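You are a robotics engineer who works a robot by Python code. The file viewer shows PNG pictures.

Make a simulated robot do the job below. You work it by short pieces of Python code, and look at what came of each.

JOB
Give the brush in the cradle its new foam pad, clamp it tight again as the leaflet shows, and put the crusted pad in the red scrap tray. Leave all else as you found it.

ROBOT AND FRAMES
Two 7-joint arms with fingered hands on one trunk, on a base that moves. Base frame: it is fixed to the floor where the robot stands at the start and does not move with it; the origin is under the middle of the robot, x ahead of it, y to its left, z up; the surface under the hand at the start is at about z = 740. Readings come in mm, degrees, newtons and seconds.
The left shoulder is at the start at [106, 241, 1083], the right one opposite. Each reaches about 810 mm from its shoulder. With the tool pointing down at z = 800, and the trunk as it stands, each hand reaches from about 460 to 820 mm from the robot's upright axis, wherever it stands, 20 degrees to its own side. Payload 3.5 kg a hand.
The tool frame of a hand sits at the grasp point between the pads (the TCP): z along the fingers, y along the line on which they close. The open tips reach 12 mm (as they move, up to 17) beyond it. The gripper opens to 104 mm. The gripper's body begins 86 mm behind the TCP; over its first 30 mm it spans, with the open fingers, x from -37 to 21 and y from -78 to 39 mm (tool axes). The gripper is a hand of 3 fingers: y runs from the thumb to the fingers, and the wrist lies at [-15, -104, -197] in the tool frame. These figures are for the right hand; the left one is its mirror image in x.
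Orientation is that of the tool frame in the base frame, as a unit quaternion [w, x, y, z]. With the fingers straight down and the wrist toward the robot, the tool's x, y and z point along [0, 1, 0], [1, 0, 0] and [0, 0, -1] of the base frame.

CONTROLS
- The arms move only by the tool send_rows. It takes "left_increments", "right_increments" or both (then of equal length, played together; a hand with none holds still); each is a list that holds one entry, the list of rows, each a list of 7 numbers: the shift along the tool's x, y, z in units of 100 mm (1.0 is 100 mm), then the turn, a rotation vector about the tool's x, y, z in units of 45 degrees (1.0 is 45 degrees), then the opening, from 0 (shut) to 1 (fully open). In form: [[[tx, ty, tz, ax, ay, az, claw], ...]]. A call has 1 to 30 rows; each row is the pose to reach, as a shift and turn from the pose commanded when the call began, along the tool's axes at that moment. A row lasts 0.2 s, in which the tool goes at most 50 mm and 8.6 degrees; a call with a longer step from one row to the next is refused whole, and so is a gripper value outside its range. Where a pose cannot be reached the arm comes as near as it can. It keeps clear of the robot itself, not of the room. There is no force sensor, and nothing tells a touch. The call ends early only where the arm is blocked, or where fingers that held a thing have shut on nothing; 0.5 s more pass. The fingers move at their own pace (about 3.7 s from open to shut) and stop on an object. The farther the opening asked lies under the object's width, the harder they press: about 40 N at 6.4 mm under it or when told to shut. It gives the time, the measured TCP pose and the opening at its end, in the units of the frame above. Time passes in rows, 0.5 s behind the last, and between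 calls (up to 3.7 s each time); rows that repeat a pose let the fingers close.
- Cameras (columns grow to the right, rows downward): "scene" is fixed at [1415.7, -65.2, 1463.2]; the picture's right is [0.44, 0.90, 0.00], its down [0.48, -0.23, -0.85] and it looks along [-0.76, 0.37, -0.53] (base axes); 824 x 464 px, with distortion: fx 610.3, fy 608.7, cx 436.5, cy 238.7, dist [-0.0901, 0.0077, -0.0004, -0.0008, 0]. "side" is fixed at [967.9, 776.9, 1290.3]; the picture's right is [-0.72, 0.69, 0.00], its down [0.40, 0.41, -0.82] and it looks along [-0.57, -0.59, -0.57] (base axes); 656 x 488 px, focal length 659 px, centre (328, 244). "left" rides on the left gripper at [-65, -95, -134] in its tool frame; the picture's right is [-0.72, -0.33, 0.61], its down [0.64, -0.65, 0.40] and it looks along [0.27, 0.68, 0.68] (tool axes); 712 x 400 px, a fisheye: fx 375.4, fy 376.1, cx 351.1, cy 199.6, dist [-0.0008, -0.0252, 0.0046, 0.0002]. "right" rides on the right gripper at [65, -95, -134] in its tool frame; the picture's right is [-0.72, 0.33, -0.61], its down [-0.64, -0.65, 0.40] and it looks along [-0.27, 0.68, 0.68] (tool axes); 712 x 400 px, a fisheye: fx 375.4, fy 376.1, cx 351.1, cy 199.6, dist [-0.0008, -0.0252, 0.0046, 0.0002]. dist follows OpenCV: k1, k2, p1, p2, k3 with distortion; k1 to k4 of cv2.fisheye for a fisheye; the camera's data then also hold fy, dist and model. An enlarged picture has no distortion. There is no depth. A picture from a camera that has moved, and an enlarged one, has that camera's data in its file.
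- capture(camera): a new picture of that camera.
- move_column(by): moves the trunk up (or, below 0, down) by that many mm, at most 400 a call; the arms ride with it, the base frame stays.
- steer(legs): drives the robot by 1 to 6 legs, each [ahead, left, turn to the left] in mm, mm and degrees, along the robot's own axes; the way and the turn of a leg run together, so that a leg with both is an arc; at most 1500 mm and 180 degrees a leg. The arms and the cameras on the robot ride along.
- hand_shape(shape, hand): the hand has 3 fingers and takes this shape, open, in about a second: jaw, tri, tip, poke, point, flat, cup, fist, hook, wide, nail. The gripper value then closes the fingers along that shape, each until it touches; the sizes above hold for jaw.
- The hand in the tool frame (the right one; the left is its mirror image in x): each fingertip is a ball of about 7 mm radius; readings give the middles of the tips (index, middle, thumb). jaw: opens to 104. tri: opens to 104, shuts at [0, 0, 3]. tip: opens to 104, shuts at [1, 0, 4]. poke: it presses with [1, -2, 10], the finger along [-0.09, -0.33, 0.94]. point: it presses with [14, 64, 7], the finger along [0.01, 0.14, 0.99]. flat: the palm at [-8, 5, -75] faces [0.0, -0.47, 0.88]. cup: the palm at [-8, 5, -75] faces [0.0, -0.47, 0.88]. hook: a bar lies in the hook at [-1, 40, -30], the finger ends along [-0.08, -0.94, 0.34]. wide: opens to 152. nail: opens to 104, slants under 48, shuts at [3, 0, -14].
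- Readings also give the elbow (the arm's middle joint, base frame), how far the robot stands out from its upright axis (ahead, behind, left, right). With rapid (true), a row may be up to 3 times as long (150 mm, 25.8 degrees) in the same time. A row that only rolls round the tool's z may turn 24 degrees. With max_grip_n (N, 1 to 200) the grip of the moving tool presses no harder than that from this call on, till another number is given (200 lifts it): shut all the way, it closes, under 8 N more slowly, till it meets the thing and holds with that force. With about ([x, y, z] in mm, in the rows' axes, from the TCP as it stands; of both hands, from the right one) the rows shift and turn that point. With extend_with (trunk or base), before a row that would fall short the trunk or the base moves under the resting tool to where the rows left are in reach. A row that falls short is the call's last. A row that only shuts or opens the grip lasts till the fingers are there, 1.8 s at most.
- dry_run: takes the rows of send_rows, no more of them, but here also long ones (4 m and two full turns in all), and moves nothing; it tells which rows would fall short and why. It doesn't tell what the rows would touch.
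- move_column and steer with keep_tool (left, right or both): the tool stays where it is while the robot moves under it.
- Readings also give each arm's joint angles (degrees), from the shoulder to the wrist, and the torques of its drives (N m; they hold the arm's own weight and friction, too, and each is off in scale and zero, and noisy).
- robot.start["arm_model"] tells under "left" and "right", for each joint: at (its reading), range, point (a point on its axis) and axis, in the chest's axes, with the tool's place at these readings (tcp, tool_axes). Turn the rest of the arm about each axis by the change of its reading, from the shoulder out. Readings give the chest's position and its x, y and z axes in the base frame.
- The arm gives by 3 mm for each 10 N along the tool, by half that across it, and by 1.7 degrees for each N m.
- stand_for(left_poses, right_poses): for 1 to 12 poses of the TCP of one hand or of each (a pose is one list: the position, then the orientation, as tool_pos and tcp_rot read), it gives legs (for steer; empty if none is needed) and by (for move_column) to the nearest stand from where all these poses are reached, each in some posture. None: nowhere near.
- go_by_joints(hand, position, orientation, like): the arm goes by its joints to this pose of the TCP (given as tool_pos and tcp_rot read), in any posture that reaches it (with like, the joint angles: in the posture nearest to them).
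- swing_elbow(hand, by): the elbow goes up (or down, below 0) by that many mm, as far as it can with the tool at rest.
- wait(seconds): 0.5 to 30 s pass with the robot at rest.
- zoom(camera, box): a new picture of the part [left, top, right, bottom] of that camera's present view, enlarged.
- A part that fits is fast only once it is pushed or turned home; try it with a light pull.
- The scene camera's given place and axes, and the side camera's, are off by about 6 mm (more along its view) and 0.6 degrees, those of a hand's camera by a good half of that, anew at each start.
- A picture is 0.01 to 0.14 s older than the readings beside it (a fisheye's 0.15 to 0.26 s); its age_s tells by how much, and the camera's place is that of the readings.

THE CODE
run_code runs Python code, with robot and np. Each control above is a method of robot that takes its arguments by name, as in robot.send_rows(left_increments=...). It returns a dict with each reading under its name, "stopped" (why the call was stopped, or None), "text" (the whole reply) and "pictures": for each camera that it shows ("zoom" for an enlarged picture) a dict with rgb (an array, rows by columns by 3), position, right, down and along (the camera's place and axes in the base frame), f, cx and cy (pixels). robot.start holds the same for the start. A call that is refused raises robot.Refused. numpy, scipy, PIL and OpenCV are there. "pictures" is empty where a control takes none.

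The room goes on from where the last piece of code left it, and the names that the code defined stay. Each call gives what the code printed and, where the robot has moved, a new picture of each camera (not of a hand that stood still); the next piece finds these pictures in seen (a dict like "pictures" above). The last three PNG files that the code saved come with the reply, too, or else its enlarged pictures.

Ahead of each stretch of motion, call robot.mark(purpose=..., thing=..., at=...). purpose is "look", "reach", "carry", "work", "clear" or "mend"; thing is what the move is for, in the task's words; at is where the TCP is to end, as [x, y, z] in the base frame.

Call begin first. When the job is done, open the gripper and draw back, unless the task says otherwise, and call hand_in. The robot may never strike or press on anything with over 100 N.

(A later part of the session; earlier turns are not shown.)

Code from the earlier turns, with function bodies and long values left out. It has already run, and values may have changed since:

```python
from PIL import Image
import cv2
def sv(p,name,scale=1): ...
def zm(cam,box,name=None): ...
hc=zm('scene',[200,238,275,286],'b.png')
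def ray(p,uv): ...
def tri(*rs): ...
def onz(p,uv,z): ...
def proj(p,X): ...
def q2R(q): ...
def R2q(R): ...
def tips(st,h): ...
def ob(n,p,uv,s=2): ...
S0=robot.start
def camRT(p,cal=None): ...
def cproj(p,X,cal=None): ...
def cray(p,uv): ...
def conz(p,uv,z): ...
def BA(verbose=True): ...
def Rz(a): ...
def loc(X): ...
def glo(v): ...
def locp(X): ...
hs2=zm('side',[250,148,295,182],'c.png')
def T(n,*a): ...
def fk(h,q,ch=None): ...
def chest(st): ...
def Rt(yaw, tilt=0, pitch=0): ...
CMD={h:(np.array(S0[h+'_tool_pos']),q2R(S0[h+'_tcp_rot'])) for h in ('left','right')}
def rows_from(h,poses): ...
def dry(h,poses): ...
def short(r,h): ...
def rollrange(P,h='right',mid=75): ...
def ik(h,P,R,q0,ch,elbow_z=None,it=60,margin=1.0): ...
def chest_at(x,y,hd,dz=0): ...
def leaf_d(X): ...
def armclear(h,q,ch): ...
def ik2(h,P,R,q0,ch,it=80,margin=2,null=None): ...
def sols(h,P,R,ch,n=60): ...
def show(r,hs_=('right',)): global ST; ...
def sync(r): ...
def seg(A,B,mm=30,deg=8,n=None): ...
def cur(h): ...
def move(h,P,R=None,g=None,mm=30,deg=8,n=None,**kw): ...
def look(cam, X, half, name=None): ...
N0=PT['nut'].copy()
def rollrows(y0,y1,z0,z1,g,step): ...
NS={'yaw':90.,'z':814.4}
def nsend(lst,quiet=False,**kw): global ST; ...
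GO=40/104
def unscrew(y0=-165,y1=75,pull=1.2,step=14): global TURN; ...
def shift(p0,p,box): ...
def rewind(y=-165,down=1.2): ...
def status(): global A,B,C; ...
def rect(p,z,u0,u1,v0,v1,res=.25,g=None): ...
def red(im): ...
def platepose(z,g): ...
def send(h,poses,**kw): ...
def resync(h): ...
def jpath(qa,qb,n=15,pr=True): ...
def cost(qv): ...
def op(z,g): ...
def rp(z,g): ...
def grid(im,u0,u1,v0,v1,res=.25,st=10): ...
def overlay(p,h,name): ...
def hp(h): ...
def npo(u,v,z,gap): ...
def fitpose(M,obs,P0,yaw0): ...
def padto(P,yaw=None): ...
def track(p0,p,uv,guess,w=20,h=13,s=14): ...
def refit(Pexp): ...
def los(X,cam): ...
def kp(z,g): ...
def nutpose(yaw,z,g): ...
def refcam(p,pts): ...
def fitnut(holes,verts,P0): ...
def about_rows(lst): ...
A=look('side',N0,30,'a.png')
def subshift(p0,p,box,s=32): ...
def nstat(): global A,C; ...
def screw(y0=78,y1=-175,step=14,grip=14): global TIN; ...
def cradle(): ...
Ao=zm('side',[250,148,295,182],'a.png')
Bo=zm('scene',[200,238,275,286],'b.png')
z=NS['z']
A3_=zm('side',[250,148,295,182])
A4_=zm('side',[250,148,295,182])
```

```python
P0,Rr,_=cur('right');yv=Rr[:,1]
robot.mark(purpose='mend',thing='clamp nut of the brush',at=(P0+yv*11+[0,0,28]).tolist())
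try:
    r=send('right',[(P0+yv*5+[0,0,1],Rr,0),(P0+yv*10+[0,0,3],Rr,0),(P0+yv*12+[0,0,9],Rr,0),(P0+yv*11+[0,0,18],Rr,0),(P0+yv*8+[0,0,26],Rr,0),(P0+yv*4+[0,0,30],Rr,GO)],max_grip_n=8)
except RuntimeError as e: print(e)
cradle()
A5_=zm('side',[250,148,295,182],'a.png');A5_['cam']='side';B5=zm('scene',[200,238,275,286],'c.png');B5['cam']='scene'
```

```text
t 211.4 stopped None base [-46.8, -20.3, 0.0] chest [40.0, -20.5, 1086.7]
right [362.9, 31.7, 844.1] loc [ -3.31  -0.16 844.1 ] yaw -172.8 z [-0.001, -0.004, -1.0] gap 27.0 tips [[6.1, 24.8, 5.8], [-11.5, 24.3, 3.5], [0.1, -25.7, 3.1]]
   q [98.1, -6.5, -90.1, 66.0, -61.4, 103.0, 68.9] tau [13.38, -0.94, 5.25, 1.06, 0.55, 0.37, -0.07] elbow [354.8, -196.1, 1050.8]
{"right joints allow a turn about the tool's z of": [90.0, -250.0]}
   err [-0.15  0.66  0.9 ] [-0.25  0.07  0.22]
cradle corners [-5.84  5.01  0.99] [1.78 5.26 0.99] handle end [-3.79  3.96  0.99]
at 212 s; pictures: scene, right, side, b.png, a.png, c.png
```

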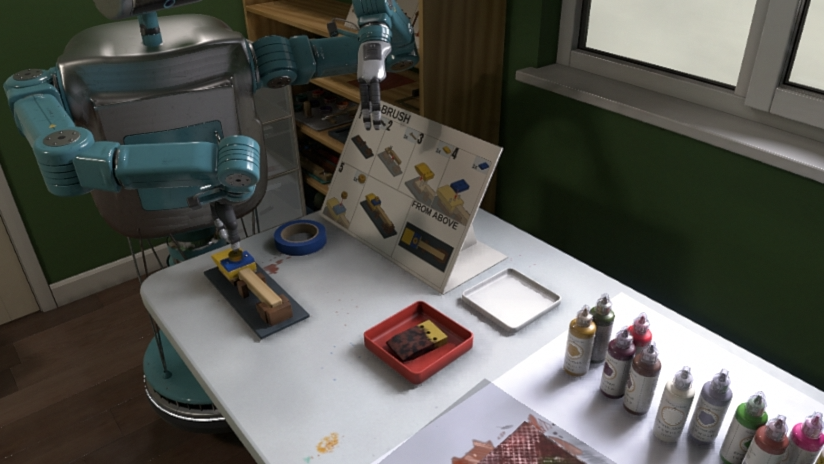

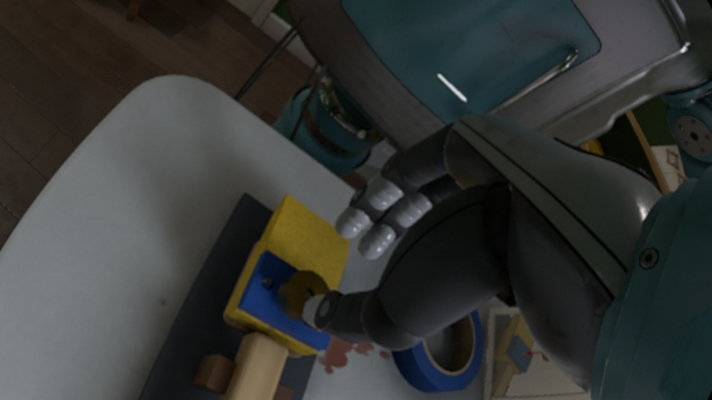

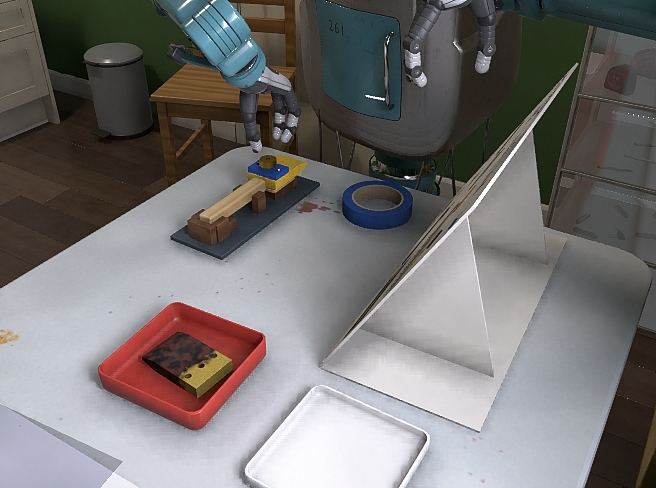

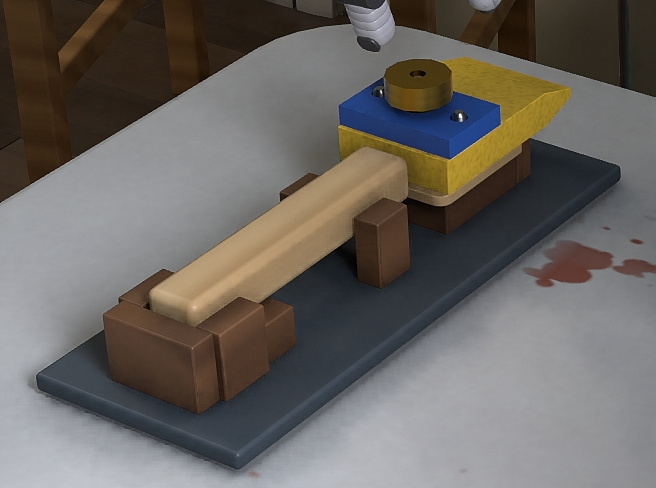

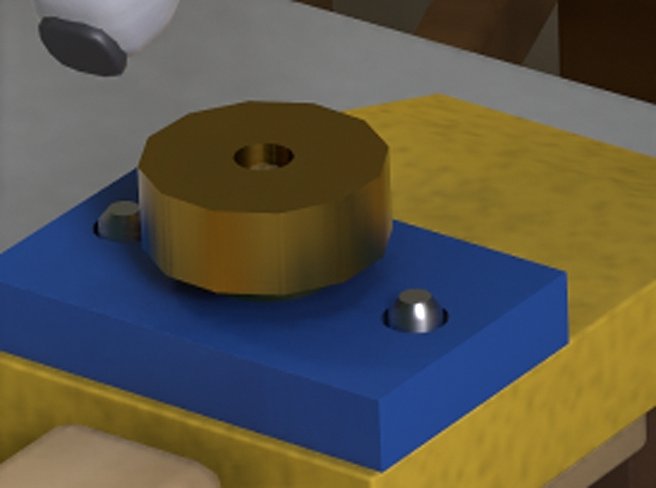

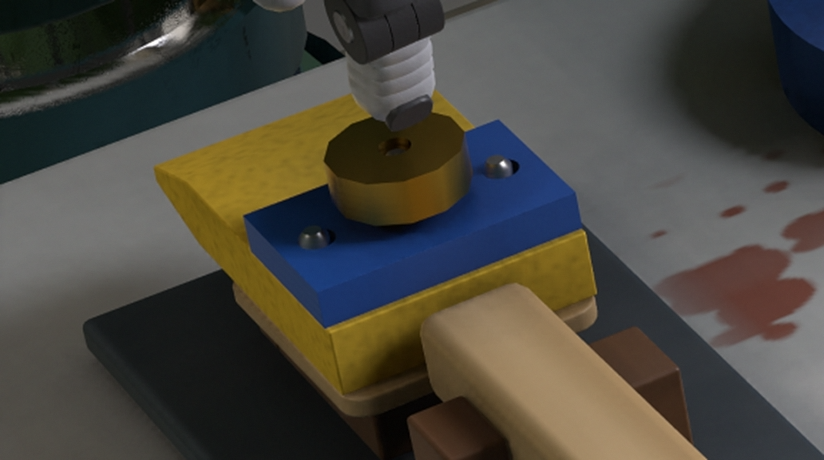

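```python
def ecc(p0,p,box,s=32):
    x0,y0,x1,y1=box;d=subshift(p0,p,box,s)
    g0=cv2.cvtColor(p0['rgb'],cv2.COLOR_RGB2GRAY).astype(np.float32)[y0:y1,x0:x1];g1=cv2.cvtColor(p['rgb'],cv2.COLOR_RGB2GRAY).astype(np.float32)
    W=np.array([[1,0,x0+d[0]],[0,1,y0+d[1]]],np.float32)
    try: v,W=cv2.findTransformECC(g0,g1,W,cv2.MOTION_TRANSLATION,(3,100,1e-5),None,3)
    except Exception: v=0
    return np.array([W[0,2]-x0,W[1,2]-y0,v]),d
def height(Ax,Bx):
    for p0,p,bx,k in ((hs2,Ax,{'hole':(236,120,312,147),'rim':(185,172,350,210),'pin-':(112,180,146,200),'pin+':(402,268,446,290)},8.1),(hc,Bx,{'hole':(358,126,404,156),'rim':(330,160,440,188),'pin-':(284,214,316,234),'pin+':(468,144,502,163)},4.6)):
        o={n:ecc(p0,p,b) for n,b in bx.items()}
        for n in o: print(n,*o[n])
        for j in (0,1):
            m=(o['pin-'][j]+o['pin+'][j])/2;print('  nut higher than at start by',[round(float(-(o[n][j][1]-m[1])/k),3) for n in('hole','rim')],'dx',round(float(o['hole'][j][0]-m[0]),2))
height(A5_,B5)
def crop(p,c): return cv2.resize(p['rgb'][c[1]-25:c[1]+25,c[0]-40:c[0]+40],None,fx=6,fy=6,interpolation=cv2.INTER_CUBIC)
Image.fromarray(np.clip(np.vstack([np.hstack([crop(hs2,(273,141)),crop(Ao,(279,147))]),np.hstack([crop(A3_,(286,145)),crop(A5_,(264,156))])])*2.0,0,255).astype(np.uint8)).save('a.png')
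```

```text
hole [-10.08  15.26   0.97] [-10.03  15.23   0.95]
rim [-9.46 15.49  0.97] [-8.8  15.52  0.95]
pin- [-9.99 14.65  0.99] [-9.99 14.61  0.95]
pin+ [-9.49 15.61  0.99] [-9.51 15.72  0.98]
  nut higher than at start by [-0.016, -0.045] dx -0.34
  nut higher than at start by [-0.008, -0.043] dx -0.28
hole [12.7   5.58  0.76] [13.06  5.36  0.69]
rim [12.3   5.46  0.97] [13.27  5.35  0.96]
pin- [13.3   5.55  0.88] [13.16  5.3   0.82]
pin+ [13.14  4.91  0.98] [13.21  4.96  0.98]
  nut higher than at start by [-0.076, -0.049] dx -0.52
  nut higher than at start by [-0.051, -0.049] dx -0.12
at 212 s; pictures: a.png
```

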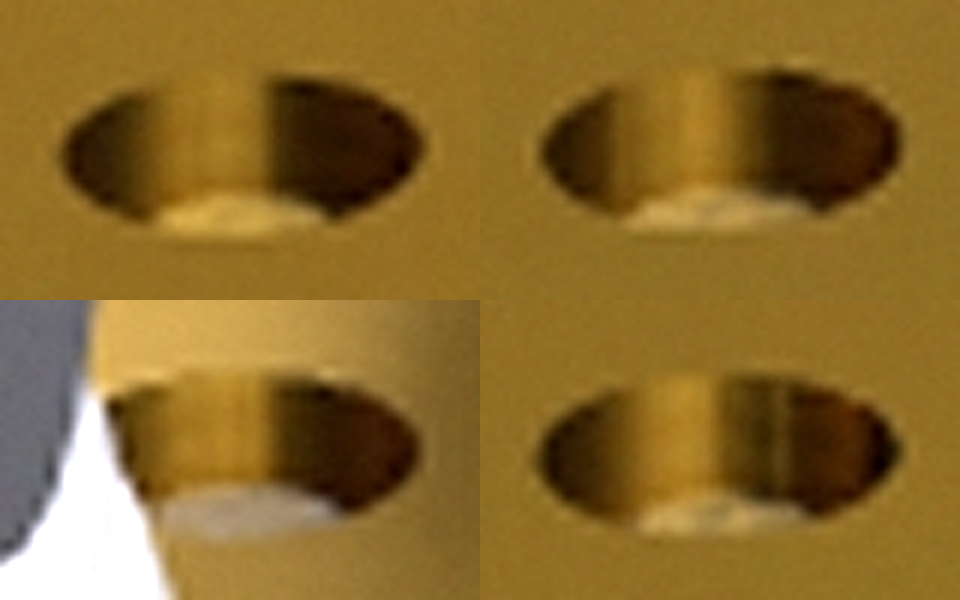

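```python
w1=(CMD['right'][0]+[8,-12,45],Rt(-160),1.0);w2=(np.array([420,-85,950.]),Rt(-115),1.0)
pth=seg(cur('right'),w1,mm=22)+seg(w1,w2,mm=28)
robot.mark(purpose='clear',thing='brush',at=w2[0].tolist())
r=send('right',pth)
F1=zm('side',[165,140,325,265],'a.png');F1['cam']='side'
F2=zm('scene',[350,260,570,390],'b.png')
s_now=robot.capture(camera='scene')['pictures']['scene']['rgb'];d_now=robot.capture(camera='side')['pictures']['side']['rgb']
df=lambda a,b:np.clip(np.abs(a.astype(int)-b.astype(int))*3,0,255).astype(np.uint8)
D=np.zeros((488,824+656,3),np.uint8);D[:464,:824]=df(s_now,S0['pictures']['scene']['rgb']);D[:,824:]=df(d_now,S0['pictures']['side']['rgb']);Image.fromarray(D).save('c.png')
height(zm('side',[250,148,295,182]),zm('scene',[200,238,275,286]))
for uv,dd in (((245,452),(-5.8,5)),((618,162),(1.8,5.3))): print('cradle corner moved',conz(F1,np.add(uv,dd),750)-conz(F1,uv,750))
```

```text
t 213.8 stopped None base [-46.8, -20.3, 0.0] chest [40.2, -20.6, 1086.7]
right [421.2, -84.7, 947.6] loc [  24.43 -127.36  947.6 ] yaw -114.8 z [-0.002, 0.0, -1.0] gap 96.7 tips [[6.0, 54.5, 4.0], [-11.0, 59.0, 3.6], [-0.2, -59.0, 0.9]]
   q [128.2, 0.4, -110.0, 79.3, -57.8, 113.5, 6.4] tau [12.93, 1.32, 4.98, -1.55, 0.15, 0.81, -0.03] elbow [338.1, -237.3, 1194.0]
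{"right joints allow a turn about the tool's z of": [180.0, -180.0]}
   err [ 1.2  0.3 -2.4] [0.02 0.11 0.18]
hole [-10.1   15.25   0.97] [-10.06  15.23   0.96]
rim [-9.55 15.39  0.97] [-9.62 15.39  0.96]
pin- [-9.84 14.61  0.99] [-9.95 14.58  0.92]
pin+ [-9.49 15.58  0.99] [-9.5  15.74  0.98]
  nut higher than at start by [-0.019, -0.036] dx -0.44
  nut higher than at start by [-0.008, -0.029] dx -0.33
hole [13.2   5.4   0.72] [13.46  5.27  0.68]
rim [12.88  5.48  0.98] [13.82  5.27  0.96]
pin- [13.31  5.59  0.85] [13.18  5.33  0.77]
pin+ [13.18  4.91  0.99] [13.22  4.96  0.98]
  nut higher than at start by [-0.031, -0.05] dx -0.05
  nut higher than at start by [-0.027, -0.029] dx 0.26
cradle corner moved [3.42 1.05 0.  ]
cradle corner moved [2.73 3.96 0.  ]
at 217 s; pictures: scene, right, side, a.png, b.png, c.png
```

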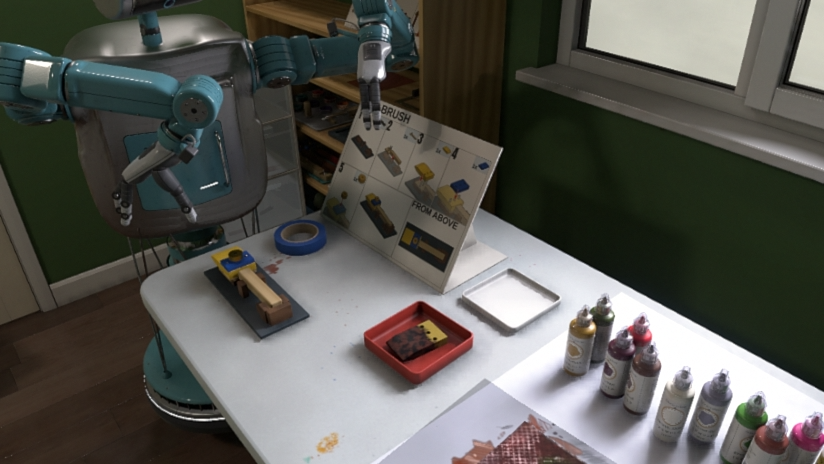

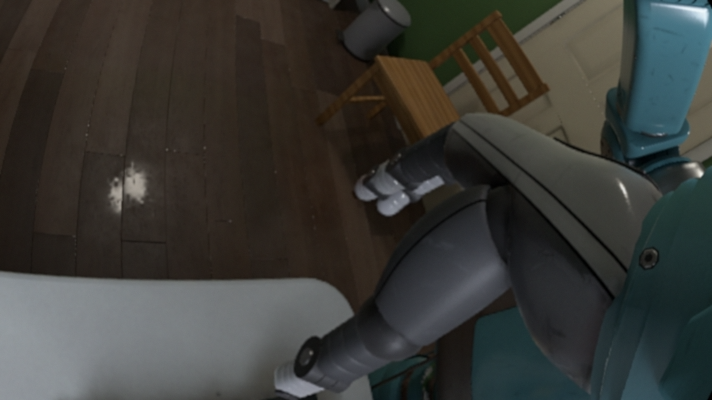

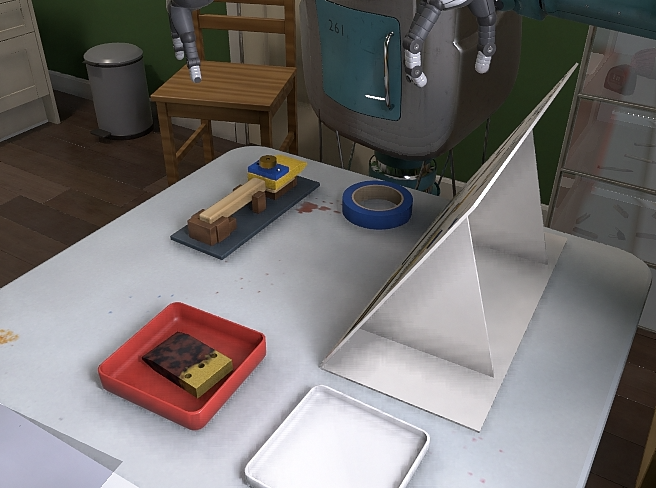

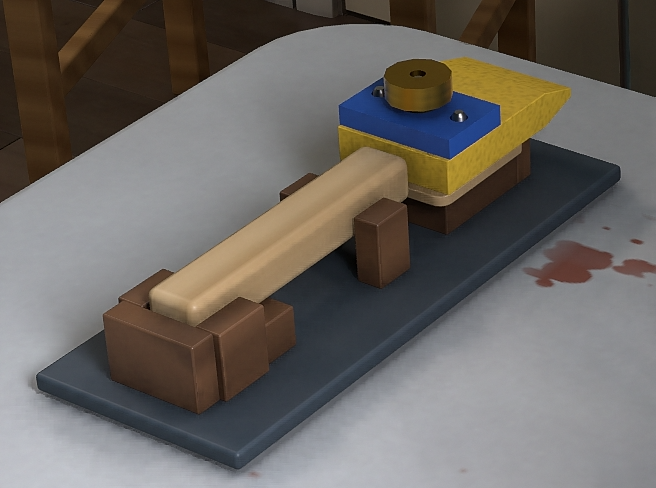

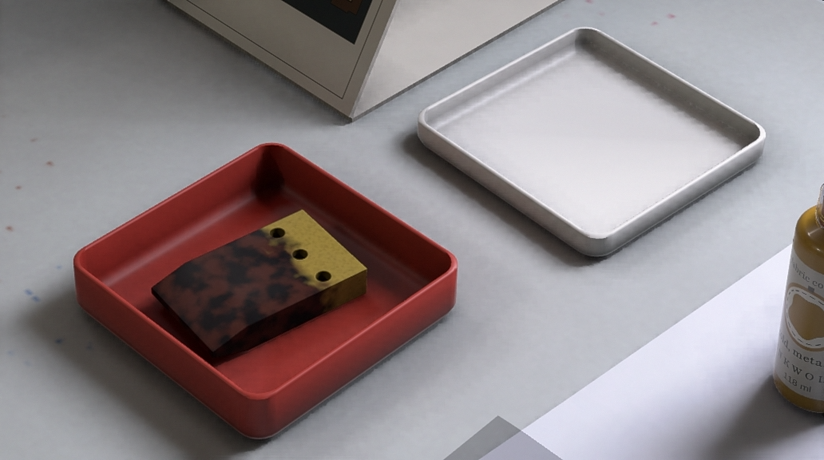

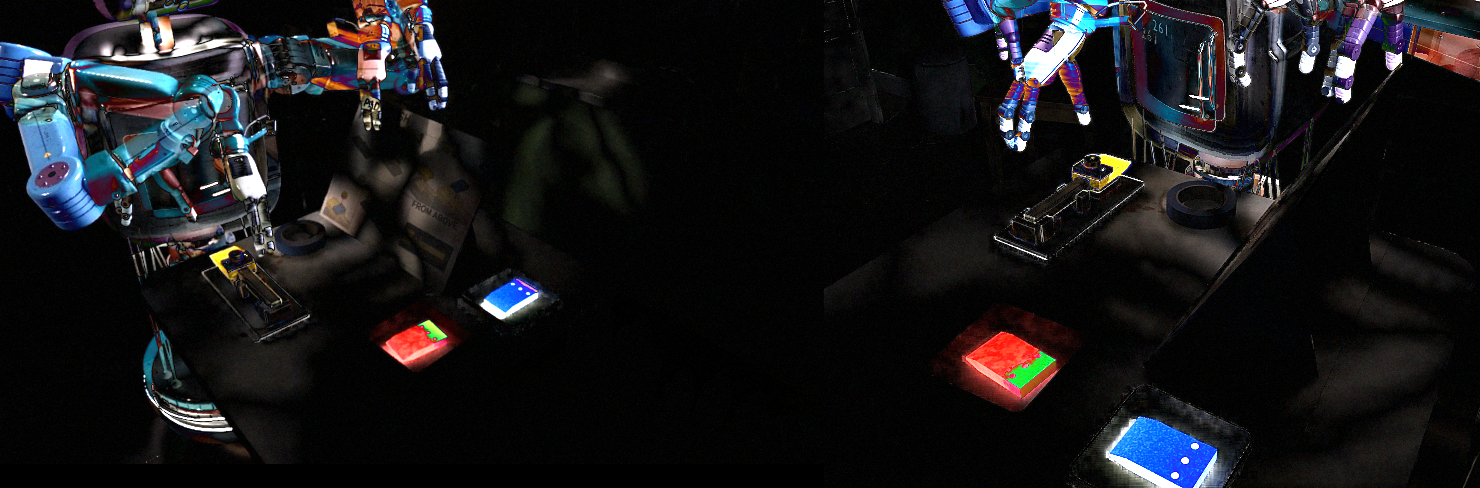

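Request:
hand_in()

```text
Handed in.
```

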